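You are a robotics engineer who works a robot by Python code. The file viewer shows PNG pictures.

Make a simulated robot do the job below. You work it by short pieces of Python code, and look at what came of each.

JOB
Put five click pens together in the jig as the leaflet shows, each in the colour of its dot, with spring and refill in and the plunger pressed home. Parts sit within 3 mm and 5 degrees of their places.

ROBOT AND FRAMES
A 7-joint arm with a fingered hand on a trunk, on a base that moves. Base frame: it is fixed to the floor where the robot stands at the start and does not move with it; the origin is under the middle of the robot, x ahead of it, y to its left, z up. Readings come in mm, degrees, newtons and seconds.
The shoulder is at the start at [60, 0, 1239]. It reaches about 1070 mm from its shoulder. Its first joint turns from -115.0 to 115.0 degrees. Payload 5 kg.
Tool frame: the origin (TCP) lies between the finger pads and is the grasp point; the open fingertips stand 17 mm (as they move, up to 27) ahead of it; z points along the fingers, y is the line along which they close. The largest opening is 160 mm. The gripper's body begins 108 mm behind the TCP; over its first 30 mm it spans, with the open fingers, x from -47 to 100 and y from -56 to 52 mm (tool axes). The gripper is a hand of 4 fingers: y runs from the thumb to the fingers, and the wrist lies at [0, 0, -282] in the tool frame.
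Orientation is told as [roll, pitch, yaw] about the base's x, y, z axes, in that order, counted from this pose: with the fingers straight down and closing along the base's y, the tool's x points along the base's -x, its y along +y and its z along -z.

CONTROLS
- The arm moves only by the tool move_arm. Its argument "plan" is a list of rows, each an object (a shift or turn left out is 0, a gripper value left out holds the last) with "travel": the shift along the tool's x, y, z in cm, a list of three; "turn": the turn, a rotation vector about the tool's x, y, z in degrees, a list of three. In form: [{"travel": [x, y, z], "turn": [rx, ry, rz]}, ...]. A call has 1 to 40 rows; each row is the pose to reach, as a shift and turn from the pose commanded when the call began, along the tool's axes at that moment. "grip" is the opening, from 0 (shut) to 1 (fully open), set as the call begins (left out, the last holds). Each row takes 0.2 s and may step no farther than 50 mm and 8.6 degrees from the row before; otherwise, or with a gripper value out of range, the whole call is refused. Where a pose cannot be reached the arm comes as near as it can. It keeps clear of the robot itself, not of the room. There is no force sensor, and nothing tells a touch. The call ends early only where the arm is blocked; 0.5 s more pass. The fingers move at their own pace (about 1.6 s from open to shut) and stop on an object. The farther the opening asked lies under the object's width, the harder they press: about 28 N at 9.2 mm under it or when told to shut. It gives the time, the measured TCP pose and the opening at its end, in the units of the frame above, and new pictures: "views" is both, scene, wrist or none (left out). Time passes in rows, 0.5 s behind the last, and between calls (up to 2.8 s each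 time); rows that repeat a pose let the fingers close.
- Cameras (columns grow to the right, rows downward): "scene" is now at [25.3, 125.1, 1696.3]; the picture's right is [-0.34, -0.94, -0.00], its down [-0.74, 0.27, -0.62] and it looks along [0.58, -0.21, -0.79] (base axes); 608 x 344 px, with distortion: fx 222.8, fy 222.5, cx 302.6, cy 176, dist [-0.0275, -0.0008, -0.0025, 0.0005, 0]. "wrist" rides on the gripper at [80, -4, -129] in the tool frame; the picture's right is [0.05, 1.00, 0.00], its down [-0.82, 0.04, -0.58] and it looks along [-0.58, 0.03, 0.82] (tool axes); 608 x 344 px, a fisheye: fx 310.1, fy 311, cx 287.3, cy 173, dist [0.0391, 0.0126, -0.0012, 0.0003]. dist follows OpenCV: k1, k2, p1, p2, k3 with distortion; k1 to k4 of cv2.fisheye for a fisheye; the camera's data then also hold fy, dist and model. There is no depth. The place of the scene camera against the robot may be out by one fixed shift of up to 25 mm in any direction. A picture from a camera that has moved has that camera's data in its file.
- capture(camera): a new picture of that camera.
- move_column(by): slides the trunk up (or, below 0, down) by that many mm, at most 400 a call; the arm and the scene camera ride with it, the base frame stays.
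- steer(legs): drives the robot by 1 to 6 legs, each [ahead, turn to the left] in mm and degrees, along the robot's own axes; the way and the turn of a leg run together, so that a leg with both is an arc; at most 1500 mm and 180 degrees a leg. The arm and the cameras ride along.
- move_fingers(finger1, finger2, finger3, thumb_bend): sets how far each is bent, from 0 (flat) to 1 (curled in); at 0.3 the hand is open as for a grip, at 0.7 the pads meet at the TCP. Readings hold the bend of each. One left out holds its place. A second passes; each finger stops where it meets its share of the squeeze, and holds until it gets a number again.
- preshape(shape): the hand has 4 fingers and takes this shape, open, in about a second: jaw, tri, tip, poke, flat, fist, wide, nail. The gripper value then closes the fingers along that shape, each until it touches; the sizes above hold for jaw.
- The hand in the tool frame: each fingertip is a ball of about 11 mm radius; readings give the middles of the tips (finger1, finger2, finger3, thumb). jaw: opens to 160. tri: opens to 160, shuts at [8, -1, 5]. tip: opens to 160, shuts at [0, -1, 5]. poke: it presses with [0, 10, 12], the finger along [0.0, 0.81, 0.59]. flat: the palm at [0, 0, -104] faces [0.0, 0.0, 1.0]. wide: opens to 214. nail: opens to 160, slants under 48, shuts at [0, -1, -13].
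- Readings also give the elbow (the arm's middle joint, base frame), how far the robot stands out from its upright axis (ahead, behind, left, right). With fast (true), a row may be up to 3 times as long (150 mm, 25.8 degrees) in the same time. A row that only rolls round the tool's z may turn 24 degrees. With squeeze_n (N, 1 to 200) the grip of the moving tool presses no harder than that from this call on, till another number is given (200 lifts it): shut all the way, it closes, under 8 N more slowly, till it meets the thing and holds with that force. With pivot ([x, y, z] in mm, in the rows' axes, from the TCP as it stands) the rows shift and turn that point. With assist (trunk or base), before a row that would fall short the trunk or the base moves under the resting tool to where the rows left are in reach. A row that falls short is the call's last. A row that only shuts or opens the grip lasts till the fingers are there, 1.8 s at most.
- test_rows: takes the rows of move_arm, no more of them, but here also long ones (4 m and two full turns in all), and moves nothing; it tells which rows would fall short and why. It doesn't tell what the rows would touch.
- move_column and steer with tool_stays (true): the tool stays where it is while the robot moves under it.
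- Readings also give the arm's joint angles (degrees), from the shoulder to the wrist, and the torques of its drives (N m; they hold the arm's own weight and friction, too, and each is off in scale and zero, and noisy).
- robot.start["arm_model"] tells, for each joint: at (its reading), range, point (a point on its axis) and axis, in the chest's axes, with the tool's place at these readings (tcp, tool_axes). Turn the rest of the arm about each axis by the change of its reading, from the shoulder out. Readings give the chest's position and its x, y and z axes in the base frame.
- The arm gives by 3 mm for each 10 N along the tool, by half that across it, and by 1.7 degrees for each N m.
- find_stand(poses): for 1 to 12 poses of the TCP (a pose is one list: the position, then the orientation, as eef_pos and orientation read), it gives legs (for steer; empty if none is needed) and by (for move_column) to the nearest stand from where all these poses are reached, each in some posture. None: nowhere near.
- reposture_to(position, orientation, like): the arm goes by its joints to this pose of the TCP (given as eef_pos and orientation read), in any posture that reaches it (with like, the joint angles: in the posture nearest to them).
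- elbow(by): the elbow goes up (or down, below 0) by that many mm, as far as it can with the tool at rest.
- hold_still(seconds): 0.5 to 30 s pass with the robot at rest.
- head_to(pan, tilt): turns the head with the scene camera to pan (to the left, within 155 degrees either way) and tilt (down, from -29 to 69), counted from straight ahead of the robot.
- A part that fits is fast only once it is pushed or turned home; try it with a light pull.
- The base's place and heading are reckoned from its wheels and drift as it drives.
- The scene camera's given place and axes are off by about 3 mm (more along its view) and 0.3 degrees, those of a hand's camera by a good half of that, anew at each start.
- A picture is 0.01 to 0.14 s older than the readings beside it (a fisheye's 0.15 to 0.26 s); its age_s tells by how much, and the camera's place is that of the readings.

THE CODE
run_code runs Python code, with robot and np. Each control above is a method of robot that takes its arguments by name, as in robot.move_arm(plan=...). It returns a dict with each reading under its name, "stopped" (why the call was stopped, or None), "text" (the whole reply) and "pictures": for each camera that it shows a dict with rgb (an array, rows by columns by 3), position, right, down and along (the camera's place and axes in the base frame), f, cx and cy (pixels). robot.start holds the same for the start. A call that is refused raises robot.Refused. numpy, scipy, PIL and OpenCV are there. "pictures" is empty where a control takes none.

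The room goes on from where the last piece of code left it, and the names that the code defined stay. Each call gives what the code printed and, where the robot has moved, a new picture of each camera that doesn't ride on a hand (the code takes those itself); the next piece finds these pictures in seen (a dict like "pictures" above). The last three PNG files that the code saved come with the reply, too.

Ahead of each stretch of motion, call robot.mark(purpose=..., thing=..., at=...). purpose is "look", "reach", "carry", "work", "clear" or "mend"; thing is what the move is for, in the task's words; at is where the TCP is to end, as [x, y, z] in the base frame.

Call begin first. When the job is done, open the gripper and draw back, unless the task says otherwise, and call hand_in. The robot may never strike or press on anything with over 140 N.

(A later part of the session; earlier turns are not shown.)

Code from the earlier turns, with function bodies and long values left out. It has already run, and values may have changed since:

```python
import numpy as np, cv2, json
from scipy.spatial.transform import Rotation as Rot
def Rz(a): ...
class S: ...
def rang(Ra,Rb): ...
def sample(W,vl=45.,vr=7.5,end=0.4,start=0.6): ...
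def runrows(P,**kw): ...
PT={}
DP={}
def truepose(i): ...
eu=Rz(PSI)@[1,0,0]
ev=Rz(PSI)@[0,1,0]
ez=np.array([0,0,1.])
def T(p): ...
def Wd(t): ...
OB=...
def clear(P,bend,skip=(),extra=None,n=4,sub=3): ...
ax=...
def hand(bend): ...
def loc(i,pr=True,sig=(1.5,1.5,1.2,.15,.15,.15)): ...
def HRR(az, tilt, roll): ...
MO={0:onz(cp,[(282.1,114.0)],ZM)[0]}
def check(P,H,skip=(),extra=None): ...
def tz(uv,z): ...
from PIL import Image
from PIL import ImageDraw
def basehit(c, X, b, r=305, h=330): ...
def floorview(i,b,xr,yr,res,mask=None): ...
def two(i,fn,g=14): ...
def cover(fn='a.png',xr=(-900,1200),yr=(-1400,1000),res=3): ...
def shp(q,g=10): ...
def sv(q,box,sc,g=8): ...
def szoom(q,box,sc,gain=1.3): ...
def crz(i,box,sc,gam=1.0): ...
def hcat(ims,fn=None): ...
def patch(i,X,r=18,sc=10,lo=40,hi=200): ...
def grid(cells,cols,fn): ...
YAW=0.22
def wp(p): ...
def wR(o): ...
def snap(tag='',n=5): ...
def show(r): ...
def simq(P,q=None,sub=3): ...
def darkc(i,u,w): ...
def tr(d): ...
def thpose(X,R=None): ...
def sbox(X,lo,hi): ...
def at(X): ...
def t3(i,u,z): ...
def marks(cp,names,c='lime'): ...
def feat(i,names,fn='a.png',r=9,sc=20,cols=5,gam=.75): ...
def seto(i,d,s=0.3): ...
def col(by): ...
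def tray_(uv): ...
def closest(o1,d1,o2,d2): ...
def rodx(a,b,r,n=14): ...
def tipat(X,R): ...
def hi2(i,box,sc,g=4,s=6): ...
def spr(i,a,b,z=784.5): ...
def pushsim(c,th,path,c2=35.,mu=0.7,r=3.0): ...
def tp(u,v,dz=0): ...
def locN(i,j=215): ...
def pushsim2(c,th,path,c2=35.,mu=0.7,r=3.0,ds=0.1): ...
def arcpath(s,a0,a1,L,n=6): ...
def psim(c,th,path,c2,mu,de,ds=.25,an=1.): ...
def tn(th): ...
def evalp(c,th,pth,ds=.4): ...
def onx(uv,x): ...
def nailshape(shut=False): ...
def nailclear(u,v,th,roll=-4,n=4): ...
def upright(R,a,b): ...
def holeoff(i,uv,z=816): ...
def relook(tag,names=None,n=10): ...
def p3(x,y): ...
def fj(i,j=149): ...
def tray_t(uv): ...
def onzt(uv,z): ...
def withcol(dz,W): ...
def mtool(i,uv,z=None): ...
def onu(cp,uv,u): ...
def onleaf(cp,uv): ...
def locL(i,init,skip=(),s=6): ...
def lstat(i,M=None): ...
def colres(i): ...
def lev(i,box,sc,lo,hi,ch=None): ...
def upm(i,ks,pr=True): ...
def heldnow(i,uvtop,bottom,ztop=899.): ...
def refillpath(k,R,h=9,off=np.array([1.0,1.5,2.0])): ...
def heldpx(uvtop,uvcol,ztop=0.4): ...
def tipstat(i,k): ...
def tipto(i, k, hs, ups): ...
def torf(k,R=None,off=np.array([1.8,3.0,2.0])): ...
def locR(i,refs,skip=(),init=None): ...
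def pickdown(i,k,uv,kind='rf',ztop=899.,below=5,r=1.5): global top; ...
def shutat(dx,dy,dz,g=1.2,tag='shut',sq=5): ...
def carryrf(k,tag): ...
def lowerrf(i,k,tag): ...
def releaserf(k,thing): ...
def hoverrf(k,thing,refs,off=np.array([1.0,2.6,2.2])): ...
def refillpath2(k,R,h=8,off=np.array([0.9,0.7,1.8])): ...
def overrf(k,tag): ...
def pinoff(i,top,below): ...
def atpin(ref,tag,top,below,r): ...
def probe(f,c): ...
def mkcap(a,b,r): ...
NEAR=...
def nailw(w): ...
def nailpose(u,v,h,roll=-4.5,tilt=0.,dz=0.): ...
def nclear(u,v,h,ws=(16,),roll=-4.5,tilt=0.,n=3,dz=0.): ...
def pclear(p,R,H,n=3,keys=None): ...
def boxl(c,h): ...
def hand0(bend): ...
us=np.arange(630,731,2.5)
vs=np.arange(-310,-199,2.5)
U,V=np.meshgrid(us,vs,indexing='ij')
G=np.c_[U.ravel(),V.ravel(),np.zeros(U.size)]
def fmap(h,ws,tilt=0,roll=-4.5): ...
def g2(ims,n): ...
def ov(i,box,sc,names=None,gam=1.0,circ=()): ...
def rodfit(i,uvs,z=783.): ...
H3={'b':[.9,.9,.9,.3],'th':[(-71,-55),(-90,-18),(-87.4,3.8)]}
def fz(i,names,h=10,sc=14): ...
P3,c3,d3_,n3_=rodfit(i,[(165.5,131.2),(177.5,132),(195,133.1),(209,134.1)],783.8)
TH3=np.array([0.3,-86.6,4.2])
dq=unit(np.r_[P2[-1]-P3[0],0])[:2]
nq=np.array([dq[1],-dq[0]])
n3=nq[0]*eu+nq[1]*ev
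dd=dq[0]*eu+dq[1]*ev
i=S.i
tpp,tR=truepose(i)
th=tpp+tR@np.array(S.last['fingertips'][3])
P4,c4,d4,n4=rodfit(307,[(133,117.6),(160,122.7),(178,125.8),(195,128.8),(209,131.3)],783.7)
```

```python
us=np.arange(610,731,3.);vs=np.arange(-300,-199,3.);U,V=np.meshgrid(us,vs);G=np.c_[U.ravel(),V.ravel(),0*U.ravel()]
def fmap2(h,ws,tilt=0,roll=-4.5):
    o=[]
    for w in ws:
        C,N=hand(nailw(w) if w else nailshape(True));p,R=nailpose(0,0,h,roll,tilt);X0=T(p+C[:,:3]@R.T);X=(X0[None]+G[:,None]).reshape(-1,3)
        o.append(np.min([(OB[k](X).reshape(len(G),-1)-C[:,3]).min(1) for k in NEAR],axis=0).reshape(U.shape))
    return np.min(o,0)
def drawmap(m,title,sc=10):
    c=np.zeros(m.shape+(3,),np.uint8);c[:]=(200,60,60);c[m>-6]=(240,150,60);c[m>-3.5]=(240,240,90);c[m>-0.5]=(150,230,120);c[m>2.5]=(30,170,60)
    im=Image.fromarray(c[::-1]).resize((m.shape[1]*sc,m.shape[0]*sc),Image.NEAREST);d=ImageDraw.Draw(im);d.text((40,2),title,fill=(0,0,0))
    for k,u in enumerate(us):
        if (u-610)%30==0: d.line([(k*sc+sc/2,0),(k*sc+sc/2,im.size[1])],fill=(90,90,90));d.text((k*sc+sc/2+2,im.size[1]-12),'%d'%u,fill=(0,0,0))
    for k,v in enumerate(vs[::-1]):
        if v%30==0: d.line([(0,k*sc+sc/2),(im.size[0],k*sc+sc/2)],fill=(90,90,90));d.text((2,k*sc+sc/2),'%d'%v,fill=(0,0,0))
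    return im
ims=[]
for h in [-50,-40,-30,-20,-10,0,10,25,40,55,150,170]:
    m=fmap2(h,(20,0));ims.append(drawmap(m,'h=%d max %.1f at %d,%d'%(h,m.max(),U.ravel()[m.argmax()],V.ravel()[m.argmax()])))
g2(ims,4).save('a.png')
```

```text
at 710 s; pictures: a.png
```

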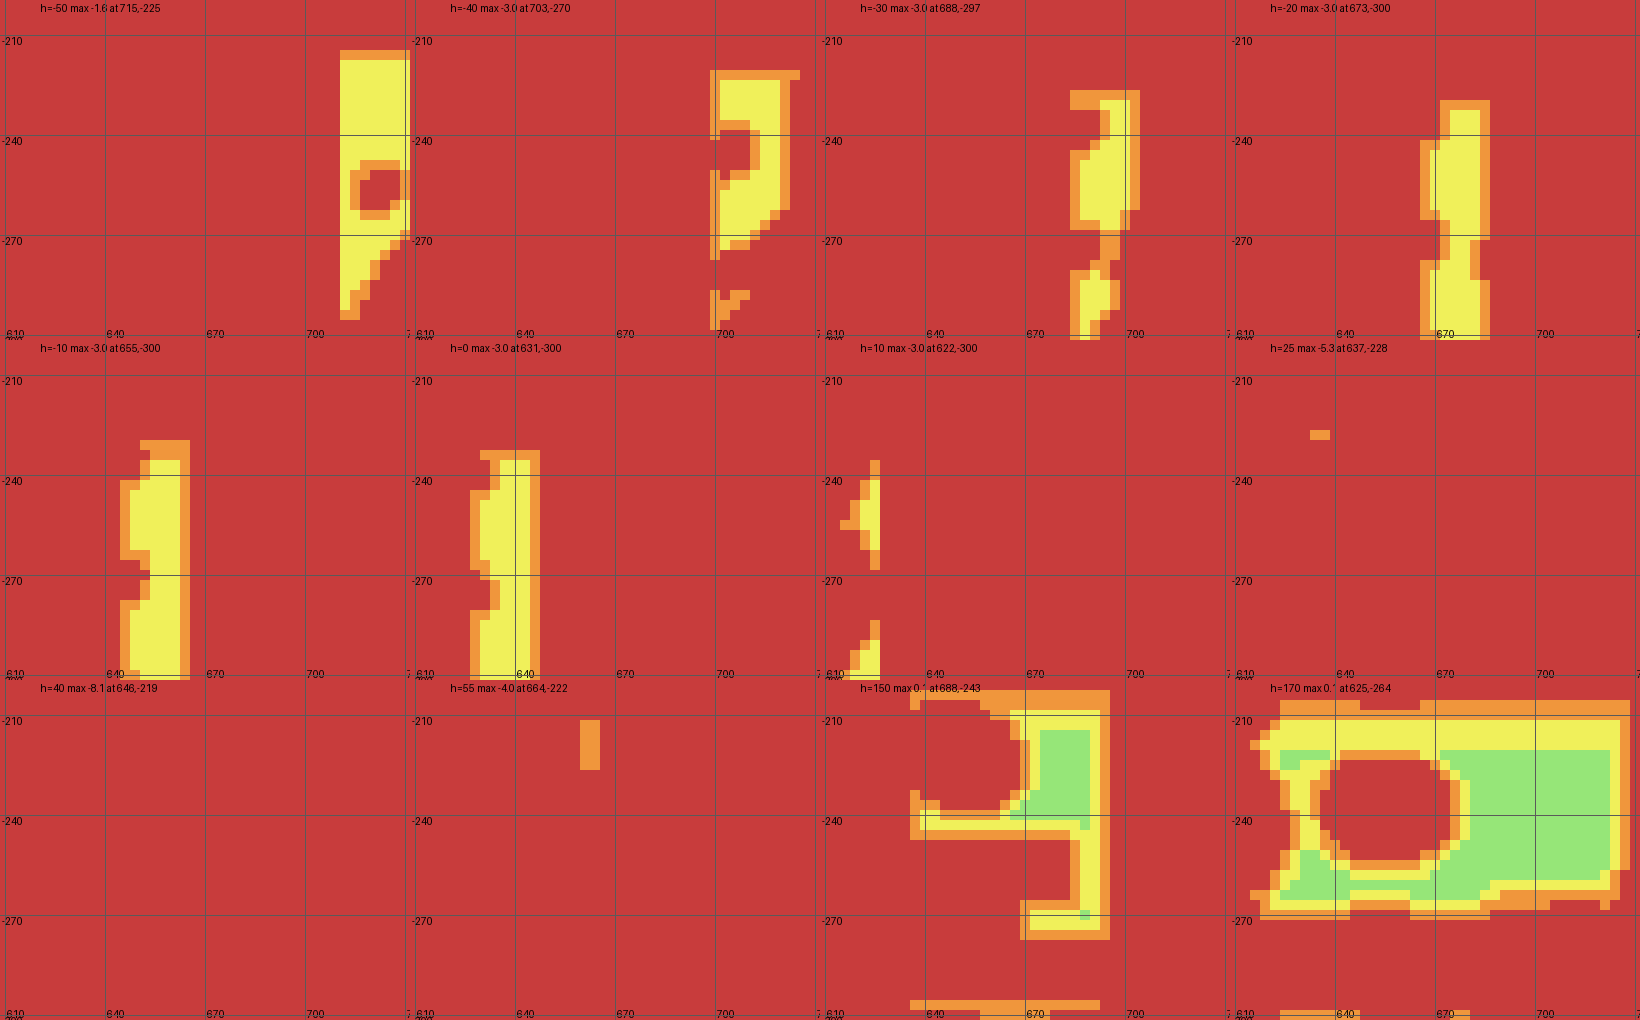

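```python
for i in list(range(54,65))+[70,71,77,84]+list(range(147,167))+list(range(235,250)):
    p=S.pics[i];t=p['tips'];R=p['R'];print(i,p['tag'],t[0],t[2],'gap %.1f'%(t[1][1]-t[3][1]),'az %.0f'%np.degrees(np.arctan2(R[1,0],R[0,0])),'q7',p['q'][6])
import re,linecache
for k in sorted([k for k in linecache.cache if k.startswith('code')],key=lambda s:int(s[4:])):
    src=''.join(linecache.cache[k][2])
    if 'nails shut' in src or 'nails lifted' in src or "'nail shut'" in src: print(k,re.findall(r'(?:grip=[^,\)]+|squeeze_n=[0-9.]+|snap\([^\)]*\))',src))
```

```text
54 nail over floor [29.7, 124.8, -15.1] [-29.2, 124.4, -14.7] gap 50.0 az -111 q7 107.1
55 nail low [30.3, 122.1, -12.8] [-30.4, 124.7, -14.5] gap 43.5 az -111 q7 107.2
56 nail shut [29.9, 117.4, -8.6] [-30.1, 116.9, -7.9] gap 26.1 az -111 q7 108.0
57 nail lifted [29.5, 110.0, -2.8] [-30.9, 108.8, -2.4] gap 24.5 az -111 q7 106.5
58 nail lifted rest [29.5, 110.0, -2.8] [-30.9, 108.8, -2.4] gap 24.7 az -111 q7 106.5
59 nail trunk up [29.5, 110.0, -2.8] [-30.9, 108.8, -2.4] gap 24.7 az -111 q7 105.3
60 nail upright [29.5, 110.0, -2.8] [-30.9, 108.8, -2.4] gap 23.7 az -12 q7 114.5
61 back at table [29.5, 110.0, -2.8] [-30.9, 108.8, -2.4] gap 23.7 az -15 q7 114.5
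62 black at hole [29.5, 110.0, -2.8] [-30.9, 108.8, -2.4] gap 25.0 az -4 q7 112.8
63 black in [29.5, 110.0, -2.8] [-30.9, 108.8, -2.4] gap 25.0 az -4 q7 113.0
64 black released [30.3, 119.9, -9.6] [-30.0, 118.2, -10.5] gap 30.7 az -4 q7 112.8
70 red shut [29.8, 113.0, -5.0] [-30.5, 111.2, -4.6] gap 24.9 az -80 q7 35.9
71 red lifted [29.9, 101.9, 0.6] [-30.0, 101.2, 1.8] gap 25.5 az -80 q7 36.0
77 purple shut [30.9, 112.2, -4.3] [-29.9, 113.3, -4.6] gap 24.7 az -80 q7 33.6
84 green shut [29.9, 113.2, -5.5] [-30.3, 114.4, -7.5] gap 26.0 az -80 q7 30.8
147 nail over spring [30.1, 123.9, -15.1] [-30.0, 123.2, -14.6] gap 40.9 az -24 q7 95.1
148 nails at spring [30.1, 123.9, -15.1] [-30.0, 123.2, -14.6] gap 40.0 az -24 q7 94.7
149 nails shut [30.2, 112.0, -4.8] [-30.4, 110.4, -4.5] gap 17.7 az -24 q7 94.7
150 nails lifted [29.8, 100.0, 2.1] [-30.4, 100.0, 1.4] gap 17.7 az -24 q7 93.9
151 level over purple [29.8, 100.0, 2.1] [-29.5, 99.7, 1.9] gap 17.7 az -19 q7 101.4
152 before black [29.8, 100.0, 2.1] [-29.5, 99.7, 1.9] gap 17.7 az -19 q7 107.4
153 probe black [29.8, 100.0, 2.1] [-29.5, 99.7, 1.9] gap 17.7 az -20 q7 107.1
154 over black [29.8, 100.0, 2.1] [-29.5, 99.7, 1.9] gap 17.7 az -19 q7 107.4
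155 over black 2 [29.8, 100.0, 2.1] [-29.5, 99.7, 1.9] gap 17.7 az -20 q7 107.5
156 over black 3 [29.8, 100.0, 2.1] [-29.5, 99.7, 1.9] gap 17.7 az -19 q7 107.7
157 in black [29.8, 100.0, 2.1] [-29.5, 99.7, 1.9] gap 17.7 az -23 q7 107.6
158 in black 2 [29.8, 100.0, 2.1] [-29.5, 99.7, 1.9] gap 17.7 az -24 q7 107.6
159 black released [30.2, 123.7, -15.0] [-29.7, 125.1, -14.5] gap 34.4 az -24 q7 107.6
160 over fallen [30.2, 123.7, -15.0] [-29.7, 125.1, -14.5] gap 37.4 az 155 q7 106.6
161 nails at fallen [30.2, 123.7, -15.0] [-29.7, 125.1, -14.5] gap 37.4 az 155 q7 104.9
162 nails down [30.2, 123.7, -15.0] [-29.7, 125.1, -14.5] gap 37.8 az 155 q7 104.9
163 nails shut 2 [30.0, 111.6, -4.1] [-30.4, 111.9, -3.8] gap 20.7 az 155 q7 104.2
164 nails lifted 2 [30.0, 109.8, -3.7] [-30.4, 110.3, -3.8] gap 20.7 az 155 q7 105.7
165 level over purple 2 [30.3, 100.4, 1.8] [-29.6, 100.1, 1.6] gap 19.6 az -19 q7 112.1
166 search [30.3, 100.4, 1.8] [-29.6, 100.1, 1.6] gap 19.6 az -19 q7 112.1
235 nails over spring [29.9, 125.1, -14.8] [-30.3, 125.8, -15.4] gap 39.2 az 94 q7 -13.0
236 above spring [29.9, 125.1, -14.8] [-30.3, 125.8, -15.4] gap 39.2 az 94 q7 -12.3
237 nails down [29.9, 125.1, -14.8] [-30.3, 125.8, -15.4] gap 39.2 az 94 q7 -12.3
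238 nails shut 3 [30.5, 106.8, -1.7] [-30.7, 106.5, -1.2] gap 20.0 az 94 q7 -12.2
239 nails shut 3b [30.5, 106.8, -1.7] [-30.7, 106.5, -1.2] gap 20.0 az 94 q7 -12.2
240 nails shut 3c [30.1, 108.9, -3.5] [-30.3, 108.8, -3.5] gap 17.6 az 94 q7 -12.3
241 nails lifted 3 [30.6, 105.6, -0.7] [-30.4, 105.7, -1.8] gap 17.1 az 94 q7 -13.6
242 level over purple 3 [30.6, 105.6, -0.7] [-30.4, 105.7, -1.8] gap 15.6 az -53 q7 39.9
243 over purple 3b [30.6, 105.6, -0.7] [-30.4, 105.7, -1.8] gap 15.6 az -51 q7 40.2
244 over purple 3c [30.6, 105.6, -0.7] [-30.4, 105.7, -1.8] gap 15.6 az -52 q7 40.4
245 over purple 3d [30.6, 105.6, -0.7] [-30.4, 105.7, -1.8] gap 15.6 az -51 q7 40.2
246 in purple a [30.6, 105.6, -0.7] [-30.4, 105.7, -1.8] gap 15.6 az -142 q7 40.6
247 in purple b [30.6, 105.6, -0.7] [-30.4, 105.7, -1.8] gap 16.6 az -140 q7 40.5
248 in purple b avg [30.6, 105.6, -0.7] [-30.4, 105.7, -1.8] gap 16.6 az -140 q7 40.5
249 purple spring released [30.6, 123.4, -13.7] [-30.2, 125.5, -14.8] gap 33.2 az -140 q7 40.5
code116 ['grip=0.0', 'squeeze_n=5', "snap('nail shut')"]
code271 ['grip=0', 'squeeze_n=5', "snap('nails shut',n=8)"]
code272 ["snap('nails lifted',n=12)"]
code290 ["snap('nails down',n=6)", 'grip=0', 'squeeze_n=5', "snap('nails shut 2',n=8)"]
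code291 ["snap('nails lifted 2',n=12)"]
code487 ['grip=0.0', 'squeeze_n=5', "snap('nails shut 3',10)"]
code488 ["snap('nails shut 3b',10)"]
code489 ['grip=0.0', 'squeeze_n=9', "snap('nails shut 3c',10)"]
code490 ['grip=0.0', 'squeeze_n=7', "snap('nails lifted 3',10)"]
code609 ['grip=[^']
at 710 s; pictures: none, as the robot has not moved
```

```python
print(S.last['shape'])
tpp,tR=truepose(307);off=tpp-S.p;S.off=off.copy();print(off,T(tpp))
pN,RN=nailpose(628.5,-295.5,5,roll=-5.5,tilt=0)
for w in (44,22): print(w,pclear(pN,RN,nailw(w),5))
p2,R2=nailpose(654,-290,-9,roll=-5.5)
print(pclear(p2,R2,nailw(22),5),pclear(p2,R2,nailshape(True),5))
W=[(tpp+ez*32+eu*4,S.R),(Wd([672,-245,862]),HRR(160,8,0)),(Wd([682,-245,885]),HRR(120,0,-5)),(Wd([682,-255,890]),HRR(80,0,-5.5)),(Wd([668,-275,880]),HRR(45,0,-5.5)),(Wd([640,-290,850]),HRR(20,0,-5.5)),(pN+ez*30+eu*3,RN)]
W=[(p-off,R) for p,R in W]
P=sample(W,vl=45,vr=8)
check(P,nailw(44),skip=('table',))
clear(P[:8],H3,skip=('table',));clear(P[:12],{'b':[.5,.5,.5,.4]},skip=('table',));clear(P[:14],{'b':[.3,.3,.3,.5]},skip=('table',))
print(len(P),[T(p+off).round().tolist() for p,R in P[:5]])
```

```text
fingers
[-3.02  5.48 -1.81] [ 642.2  -265.42  785.89]
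44 [(3.0, 'bar1', 'palm'), (3.1, 'rack1', 'f2tip'), (3.2, 'bar2', 'palm'), (4.0, 'rack2', 'f1tip'), (5.1, 'jig', 'f3mid')]
22 [(3.0, 'bar1', 'palm'), (3.2, 'bar2', 'palm'), (4.0, 'rack2', 'f1tip'), (4.9, 'rack1', 'f2tip'), (5.1, 'jig', 'f3mid')]
[(2.4, 'peg2', 'f1tip'), (3.3, 'rack1', 'f2tip'), (4.4, 'jig', 'f3tip'), (8.4, 'rack2', 'f1tip'), (9.0, 'peg0', 'f2mid')] [(-1.0, 'rack1', 'f1tip'), (4.4, 'rack2', 'f1tip'), (6.2, 'jig', 'f3tip'), (7.1, 'peg1', 'f1tip'), (7.4, 'peg2', 'f1tip')]
q range [ 14.  53.  29.  79. -74.  44. -64.] [ 28.  72.  52. 102. -64.  82. 116.] max step [ 3.3  3.1  3.2  4.5  2.   6.6 11. ]
23 rows; nearest: [(-10.7, 'tray', 'f3tip', 0), (-3.1, 'rib1', 'f3tip', 0), (8.3, 'pl2', 'f1tip', 21), (8.5, 'bar1', 'palm', 22)]
every row is in reach
8 rows; nearest: [(11.2, 'bar2', 'thmid', 7), (17.5, 'jig', 'f1tip', 0), (17.6, 'rack1', 'thtip', 0), (21.7, 'bar1', 'cam', 0)]
12 rows; nearest: [(5.5, 'tray', 'f1tip', 0), (12.0, 'rack1', 'thtip', 0), (12.6, 'rib1', 'f1mid', 0), (20.7, 'jig', 'thtip', 0)]
14 rows; nearest: [(-12.4, 'rib1', 'f1tip', 0), (-11.6, 'tray', 'f3tip', 0), (9.0, 'rack1', 'thtip', 0), (21.7, 'bar1', 'cam', 0)]
23 [[646.0, -265.0, 819.0], [661.0, -254.0, 847.0], [670.0, -246.0, 859.0], [674.0, -245.0, 866.0], [676.0, -245.0, 872.0]]
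at 710 s; pictures: scene
```

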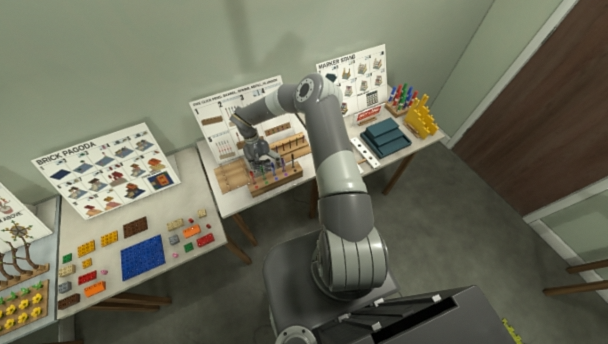

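```python
pN,RN=nailpose(631,-289,3.5,roll=-5.5,tilt=0)
print(pclear(pN,RN,nailw(44),5))
p2,R2=nailpose(656,-286,-10,roll=-5.5);print(pclear(p2,R2,nailw(22),4),pclear(p2,R2,nailshape(True),4))
W=[(tpp+ez*32+eu*4,S.R),(Wd([672,-245,862]),HRR(160,8,0)),(Wd([684,-245,885]),HRR(120,0,-5)),(Wd([684,-255,892]),HRR(80,0,-5.5)),(Wd([668,-272,886]),HRR(45,0,-5.5)),(Wd([645,-284,860]),HRR(19,0,-5.5)),(pN+ez*30+eu*3,RN)]
W=[(p-off,R) for p,R in W]
P=sample(W,vl=45,vr=8);print(len(P))
robot.mark(purpose='mend',thing='fallen blue refill',at=[float(x) for x in (np.array(S.last['eef_pos'])+Rz(-YAW)@(P[-1][0]-S.p))])
runrows(P[:2])
clear(P[2:],nailshape(True),skip=('table',));clear(P[2:],nailw(44),skip=('table',));clear(P[2:8],{'b':[.3,.3,.3,.3]},skip=('table',))
r=runrows(P[2:18],grip=0.0,squeeze_n=30);print(r['shape'],r['fingertips'],r['gripper_width'])
```

```text
[(3.1, 'rack1', 'f2tip'), (4.1, 'bar1', 'palm'), (4.6, 'rack2', 'f1tip'), (5.2, 'jig', 'f3mid'), (5.7, 'bar2', 'palm')]
[(4.1, 'peg2', 'f1tip'), (4.3, 'jig', 'f3tip'), (4.9, 'rack1', 'f2tip'), (8.6, 'rack2', 'f1tip')] [(-1.0, 'rack1', 'f1tip'), (4.4, 'peg1', 'f1tip'), (4.4, 'rack2', 'f1tip'), (6.3, 'jig', 'f3tip')]
24
t 710.8 stop None T [ 659.9 -255.2  845.4] w 64.3 q [19.1, 70.1, 48.1, 81.1, -73.1, 79.2, -58.5] chest 1217.8
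   err [-3.2  5.2 -2.6] [-0.16 -0.08  0.12]
22 rows; nearest: [(3.1, 'pl1', 'f1tip', 20), (9.3, 'bar1', 'palm', 21), (9.6, 'jig', 'f3tip', 21), (11.6, 'bar2', 'palm', 21)]
22 rows; nearest: [(9.3, 'bar1', 'palm', 21), (11.4, 'jig', 'f3tip', 21), (11.5, 'pl2', 'f1tip', 20), (11.6, 'bar2', 'palm', 21)]
6 rows; nearest: [(13.8, 'bar2', 'thtip', 5), (20.7, 'jig', 'thtip', 4), (28.8, 'rib1', 'f3tip', 0), (29.0, 'bar3', 'thtip', 4)]
t 714.5 stop None T [ 671.2 -270.6  883.6] w 60.8 q [18.2, 53.5, 39.5, 98.8, -67.7, 52.6, 78.0] chest 1216.0
   err [-2.5  4.6 -5.5] [0.04 0.1  0.14]
nail [[29.8, 123.6, -14.2], [0.3, 3.7, -15.0], [-29.5, 124.9, -13.7], [0.1, -74.1, 5.1]] 60.8
at 714 s; pictures: scene
```

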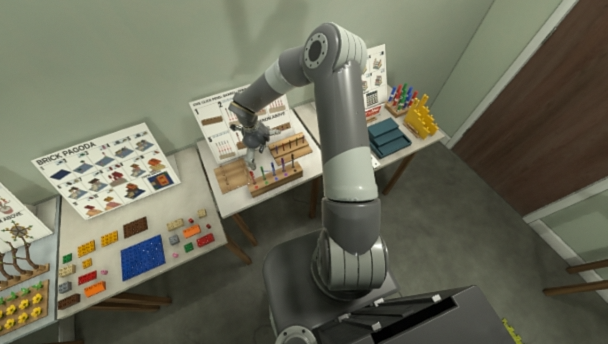

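```python
S.last=robot.hold_still(seconds=2.0);print(S.last['time'],S.last['fingertips'],S.last['gripper_width'])
snap('nails empty shut')
Image.fromarray(S.pics[S.i]['rgb']).resize((1824,1032),Image.BICUBIC).save('a.png')
```

```text
718.5 [[30.3, 108.6, -2.0], [0.0, -14.1, -24.3], [-29.3, 106.3, 0.7], [-0.5, -44.9, 5.5]] 59.6
pic 308 nails empty shut
at 719 s; pictures: scene, a.png
```

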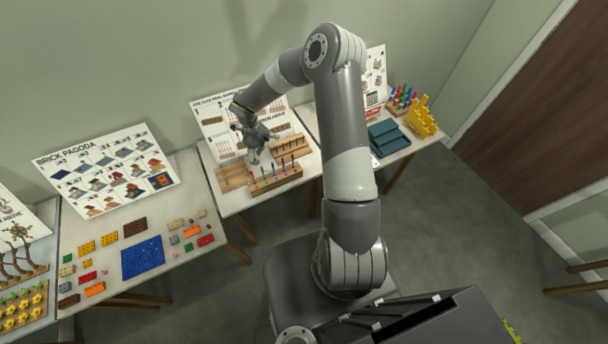

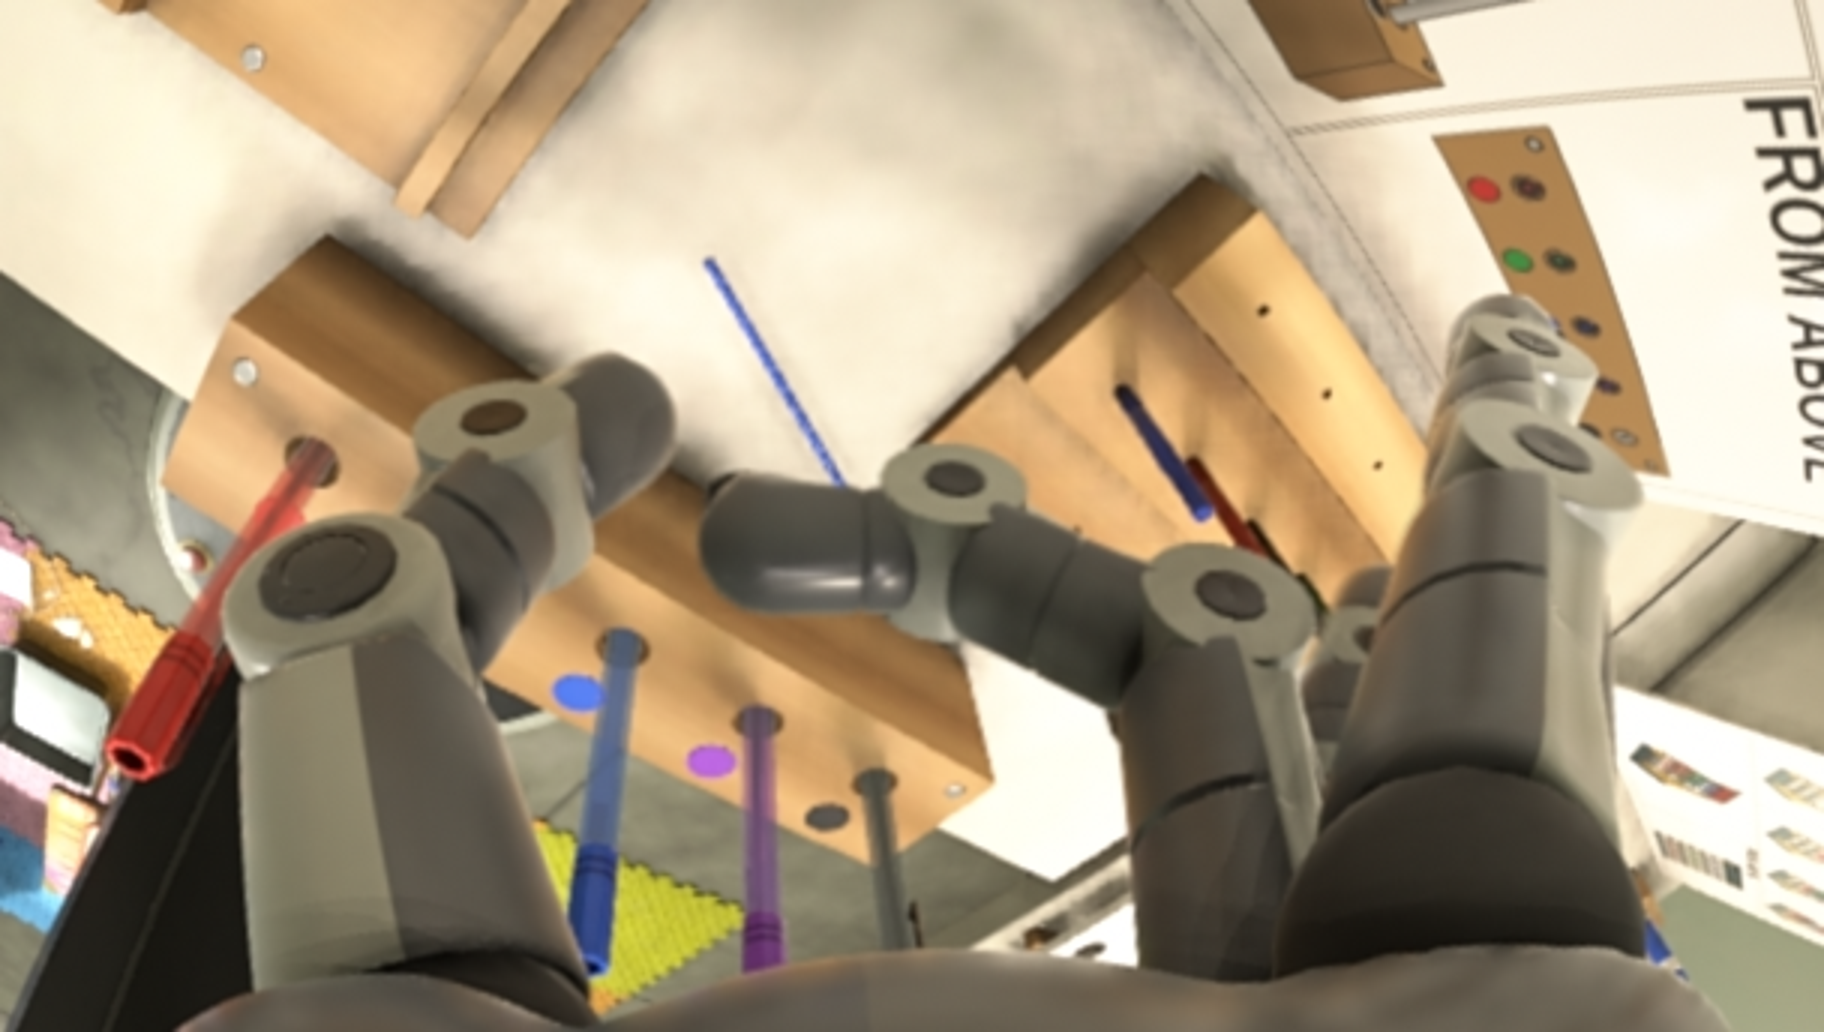

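```python
r=runrows(P[18:21],grip=44/160,squeeze_n=30);print(r['shape'],r['fingertips'],r['gripper_width'])
S.last=robot.hold_still(seconds=1.0);print(S.last['time'],S.last['fingertips'],S.last['gripper_width'])
snap('nails 44 high')
Image.fromarray(S.pics[S.i]['rgb']).resize((1824,1032),Image.BICUBIC).save('a.png')
```

```text
t 721.6 stop None T [ 653.5 -281.5  868.6] w 70.3 q [15.8, 52.7, 34.7, 100.2, -64.3, 50.4, 100.5] chest 1216.0
   err [-3.4  3.2 -7.2] [ 0.1  -0.19 -0.  ]
nail [[29.4, 120.7, -11.4], [-0.3, 32.2, -11.9], [-30.7, 119.1, -10.2], [-0.1, -63.4, 3.7]] 70.3
722.6 [[29.4, 120.7, -11.4], [-0.3, 32.2, -11.9], [-30.7, 119.1, -10.2], [0.1, -35.9, -14.1]] 47.2
pic 309 nails 44 high
at 723 s; pictures: scene, a.png
```

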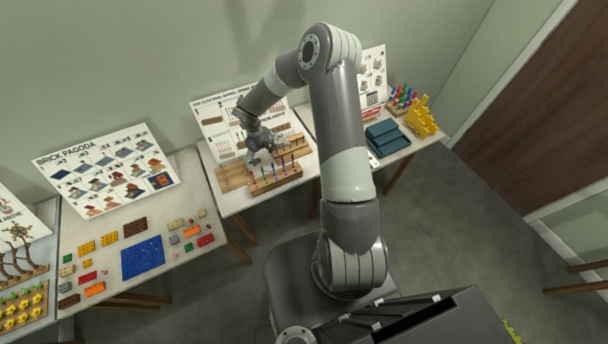

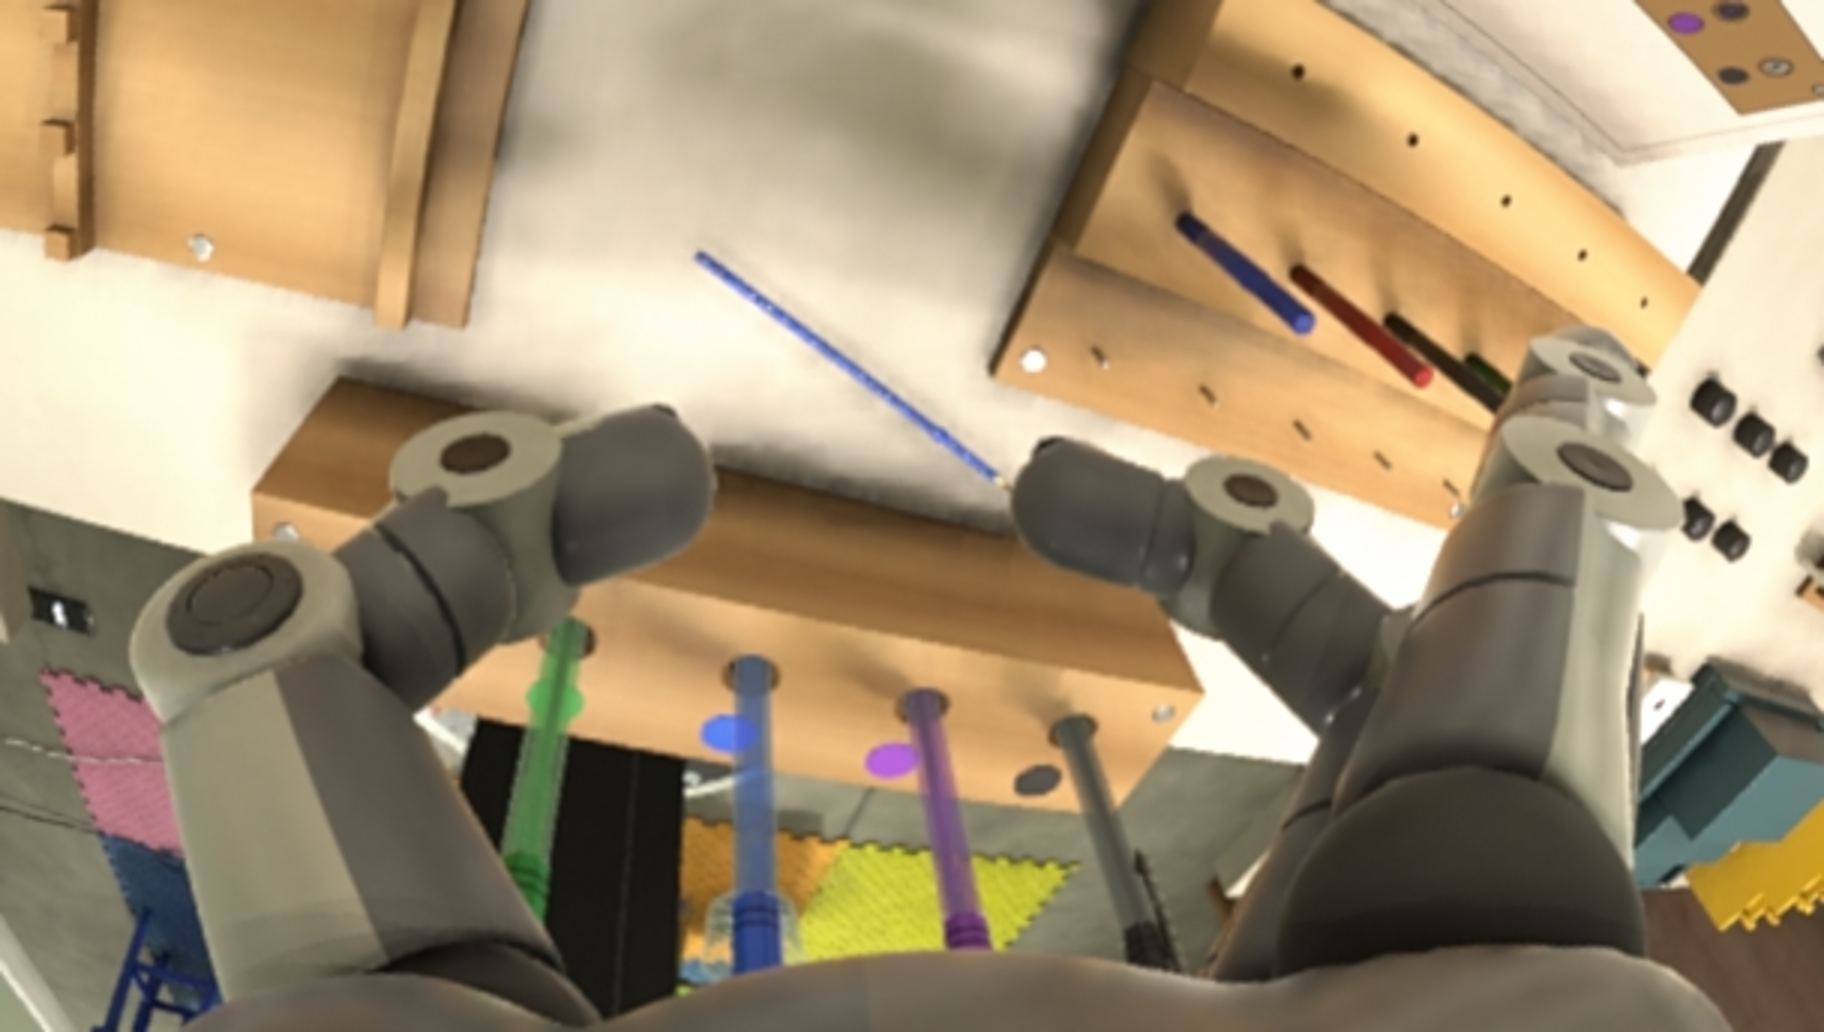

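```python
i=309;DP[i]=np.array([0,1.5,0.5,0,0,0.])
fz(i,['rscrewL','tscrewF','trayFR','jscrewR','pl0t','pl1t','rf0b','rf1b','rf2b','rf3b','rf4b','jigBL'],h=10,sc=15).save('a.png')
ov(i,(225,75,345,175),12).save('b.png')
```

```text
at 723 s; pictures: a.png, b.png
```

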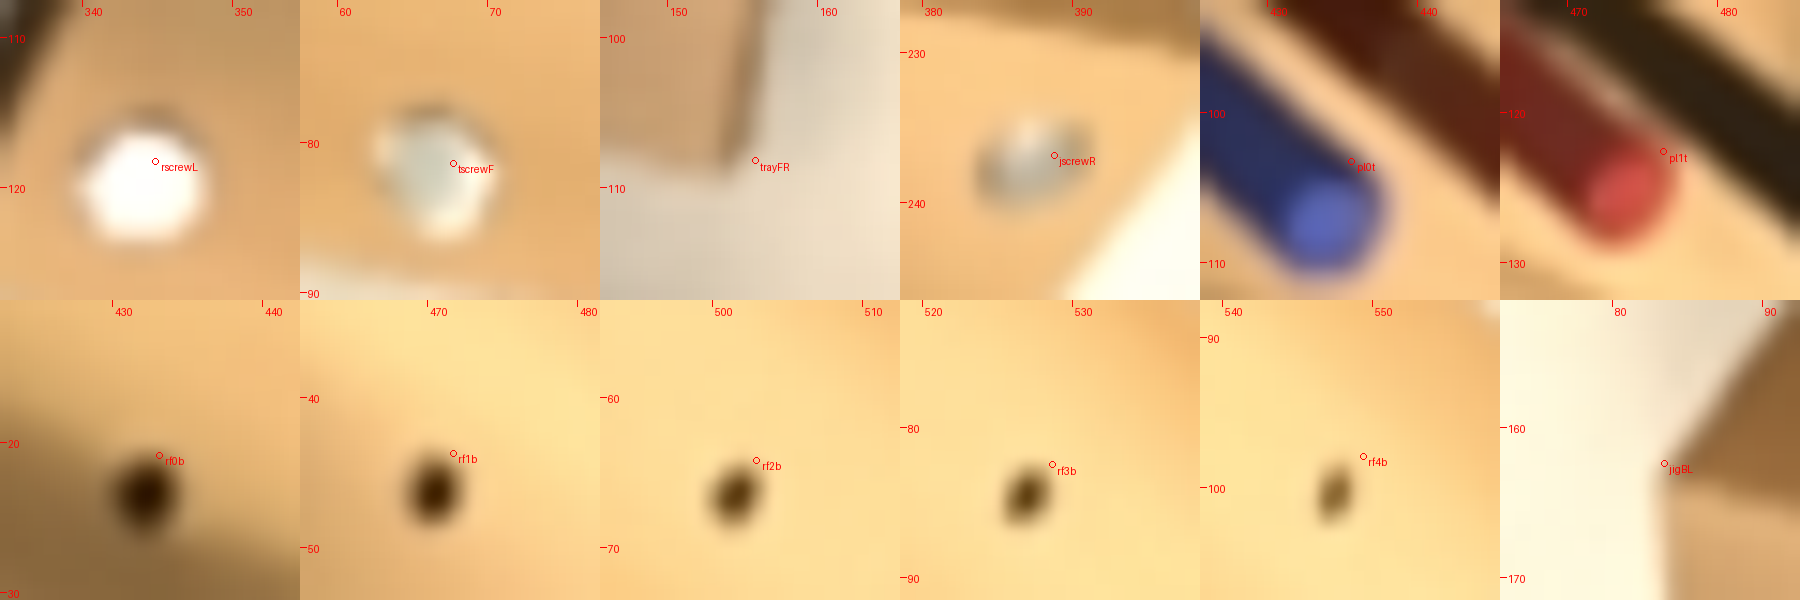

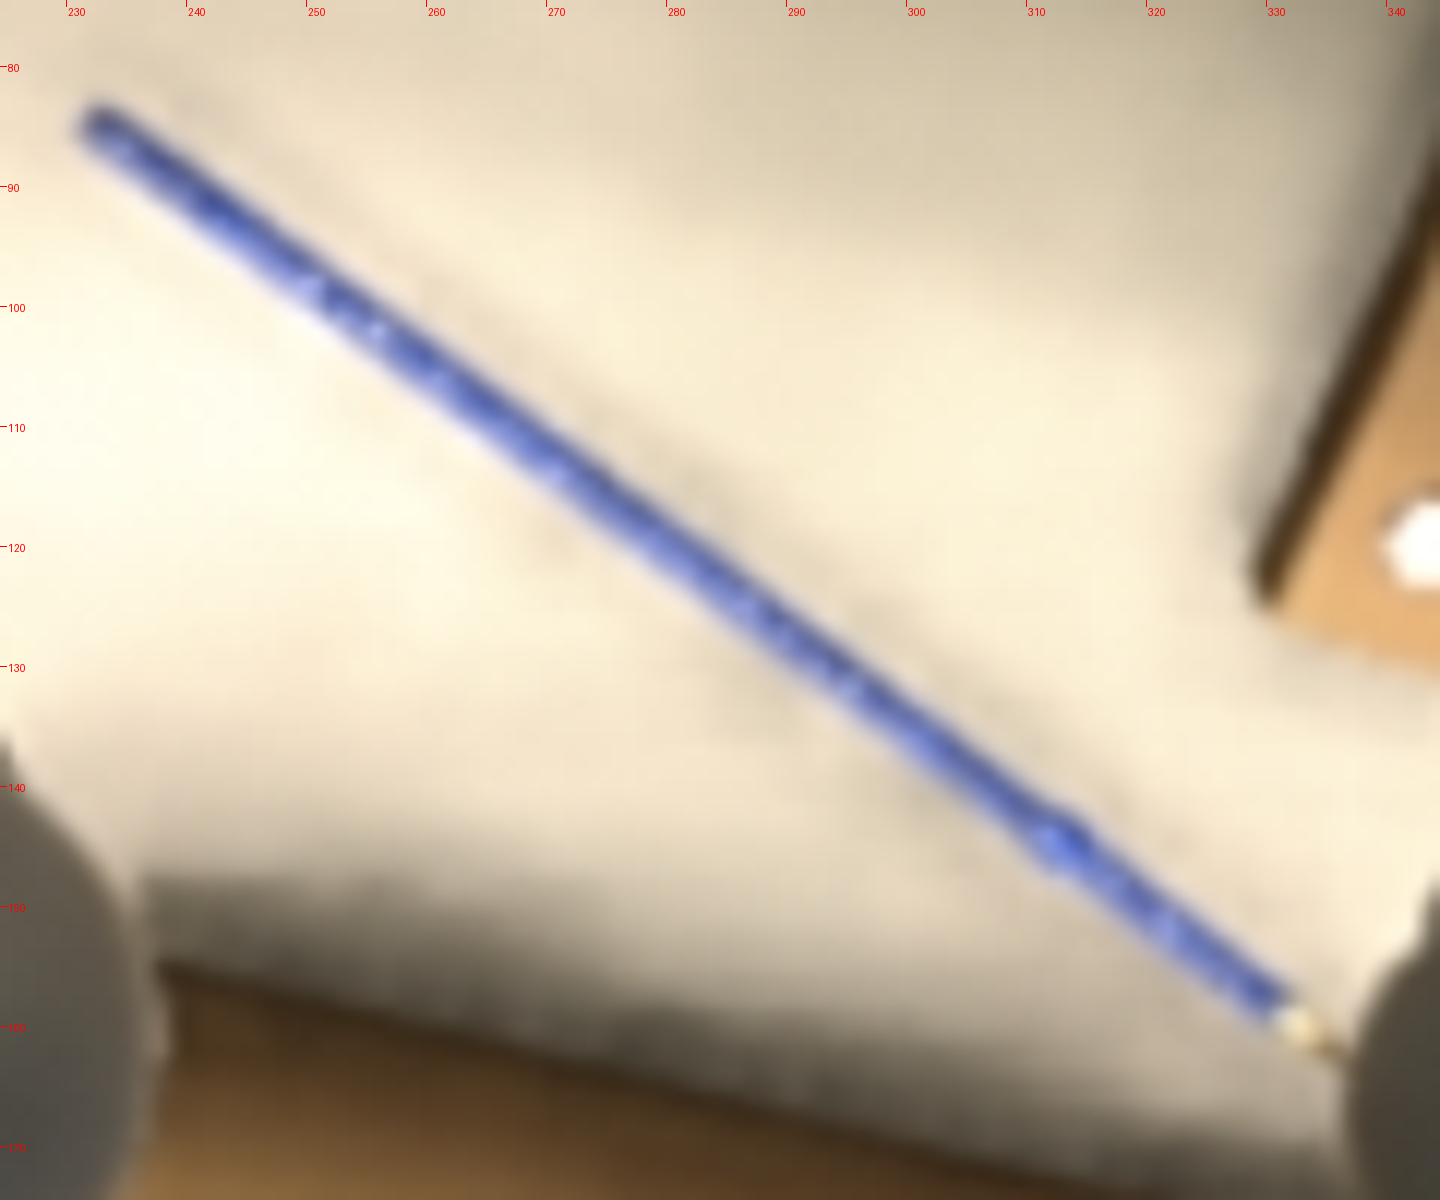

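```python
seto(i,{'rscrewL':(-0.8,1.0),'tscrewF':(-1.2,0.3),'trayFR':(-1.8,1.5),'jscrewR':(-1.3,0.7),'pl0t':(-1.5,3.8),'pl1t':(-2.3,2.9),'rf0b':(-0.8,2.6),'rf1b':(-1.2,2.5),'rf2b':(-1.3,2.3),'rf3b':(-1.5,2.1),'rf4b':(-1.8,2.4),'jigBL':(0.2,1.0)},0.5)
loc(i,sig=(2.5,2.5,2,.25,.25,.25))
P5,c5,d5,n5=rodfit(i,[(336.3,162.4),(331.3,158.6),(312.7,144.7),(280,119.6),(250,97.6),(231.8,84.2)],783.4)
print(np.linalg.norm(P5-P5[0],axis=1))
tpp,tR=truepose(i);off=tpp-S.p;S.off=off.copy();print(off,rang(tR,S.R))
H44={'b':[.3]*4,'f1':[(79,-65),(105,-33),(120.7,-11.4)],'f3':[(79,-65),(105,-33),(119.1,-10.2)],'f2':nailw(44)['f2'],'th':nailw(44)['th']}
X=c5+d5*((-289-c5[1])/d5[1]);print(X)
pN,RN=nailpose(X[0],X[1],3.5,roll=-5.5,tilt=0);print(pclear(pN,RN,H44,5))
P=sample([(pN+ez*62+eu*6-off,HRR(16,0,-5.5)),(pN+ez*16+eu*1-off,RN)],vl=30);check(P,H44,skip=('table',))
print([ (k,T(MO[k]).round(1)) for k in range(5)] if not isinstance(MO,dict) else MO)
```

```text
loc 309 [ 1.69  1.86  0.54 -0.28  0.23  0.25] sd [0.24 0.27 0.23] res {'rscrewL': [-0.5, 0.4], 'tscrewF': [0.4, 0.5], 'trayFR': [1.0, -0.5], 'jscrewR': [-0.7, 0.1], 'pl0t': [-0.0, -0.8], 'pl1t': [0.5, -0.1], 'rf0b': [-0.0, 0.0], 'rf1b': [0.1, 0.0], 'rf2b': [-0.0, 0.1], 'rf3b': [-0.0, 0.2], 'rf4b': [0.1, -0.2], 'jigBL': [-0.7, 0.2]}
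[[607.8, -348.9], [610.2, -342.9], [618.3, -322.0], [632.1, -288.6], [643.0, -261.2], [649.5, -245.4]] heading 68.1 res [ 0.08  0.04 -0.2   0.09 -0.04  0.03] len 111.6
[  0.     6.43  28.9   65.01  94.56 111.6 ]
[-2.48  5.84 -5.18] 0.5013522180447578
[ 631.86 -289.  ]
[(2.4, 'rack2', 'f1tip'), (2.6, 'rack1', 'f2tip'), (4.9, 'bar1', 'palm'), (5.8, 'jig', 'f3mid'), (6.6, 'bar2', 'palm')]
q range [ 13.  53.  29. 101. -66.  43. 105.] [ 16.  59.  34. 102. -64.  49. 119.] max step [1.1 2.  1.7 1.1 0.8 2.  6.7]
5 rows; nearest: [(6.4, 'bar1', 'palm', 4), (7.6, 'bar2', 'palm', 4), (8.3, 'jig', 'f3tip', 4), (12.2, 'rack2', 'f1tip', 4)]
every row is in reach
{0: array([591.89, -87.71, 927.8 ]), 1: array([ 601.09, -131.63,  927.8 ]), 2: array([ 609.33, -177.22,  927.8 ]), 3: array([ 617.63, -221.9 ,  927.8 ]), 4: array([ 625.8 , -267.19,  927.8 ])}
at 723 s; pictures: scene
```

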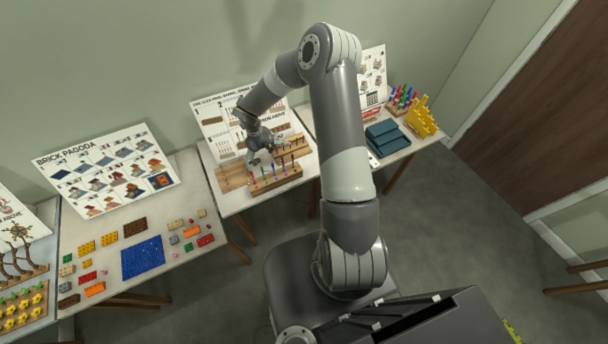

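```python
runrows(P)
S.last=robot.hold_still(seconds=0.5);show(S.last);print(S.last['fingertips'])
snap('nails hover rod')
i=S.i
locR(i,[309],init=DP[309])
tpp,tR=truepose(i);print(T(tpp+tR@np.array([0,-1.5,0])),np.degrees(Rot.from_matrix(tR@RN.T).as_rotvec()).round(2))
PT['bltip']=Wd([*P5[0],783.8]);PT['bltop']=Wd([*P5[-1],783.])
ov(i,(0,0,608,344),3,names=['bltop','bltip','rscrewL','tscrewF','trayFR','jscrewR','jscrewL','pl0t','pl0b','pl1b','rackFL','jigBL','jigBRb','H2','H3']).save('a.png')
```

```text
t 724.1 stop None T [ 631.2 -293.5  797. ] w 42.7 q [13.3, 58.5, 28.9, 100.5, -66.1, 43.4, 118.1] chest 1216.5
   err [-3.6  2.6 -5.8] [0.15 0.24 0.12]
t 724.6 stop None T [ 631.4 -293.7  797. ] w 42.7 q [13.3, 58.5, 28.9, 100.6, -66.1, 43.4, 118.2] chest 1216.5
   err [-3.4  2.4 -5.8] [0.15 0.24 0.12]
[[29.4, 125.0, -14.2], [-0.6, 31.9, -11.7], [-30.8, 124.4, -14.9], [0.5, -34.2, -13.6]]
pic 310 nails hover rod
loc 310 [0.92 3.82 2.56 0.37 0.31 0.71] sd [0.39 0.69 0.24] res {'pl1t': [-0.0, -0.1], 'jigBL': [-0.0, 0.2]}
[ 632.65 -288.37  799.79] [0.36 0.59 0.79]
at 725 s; pictures: scene, a.png
```

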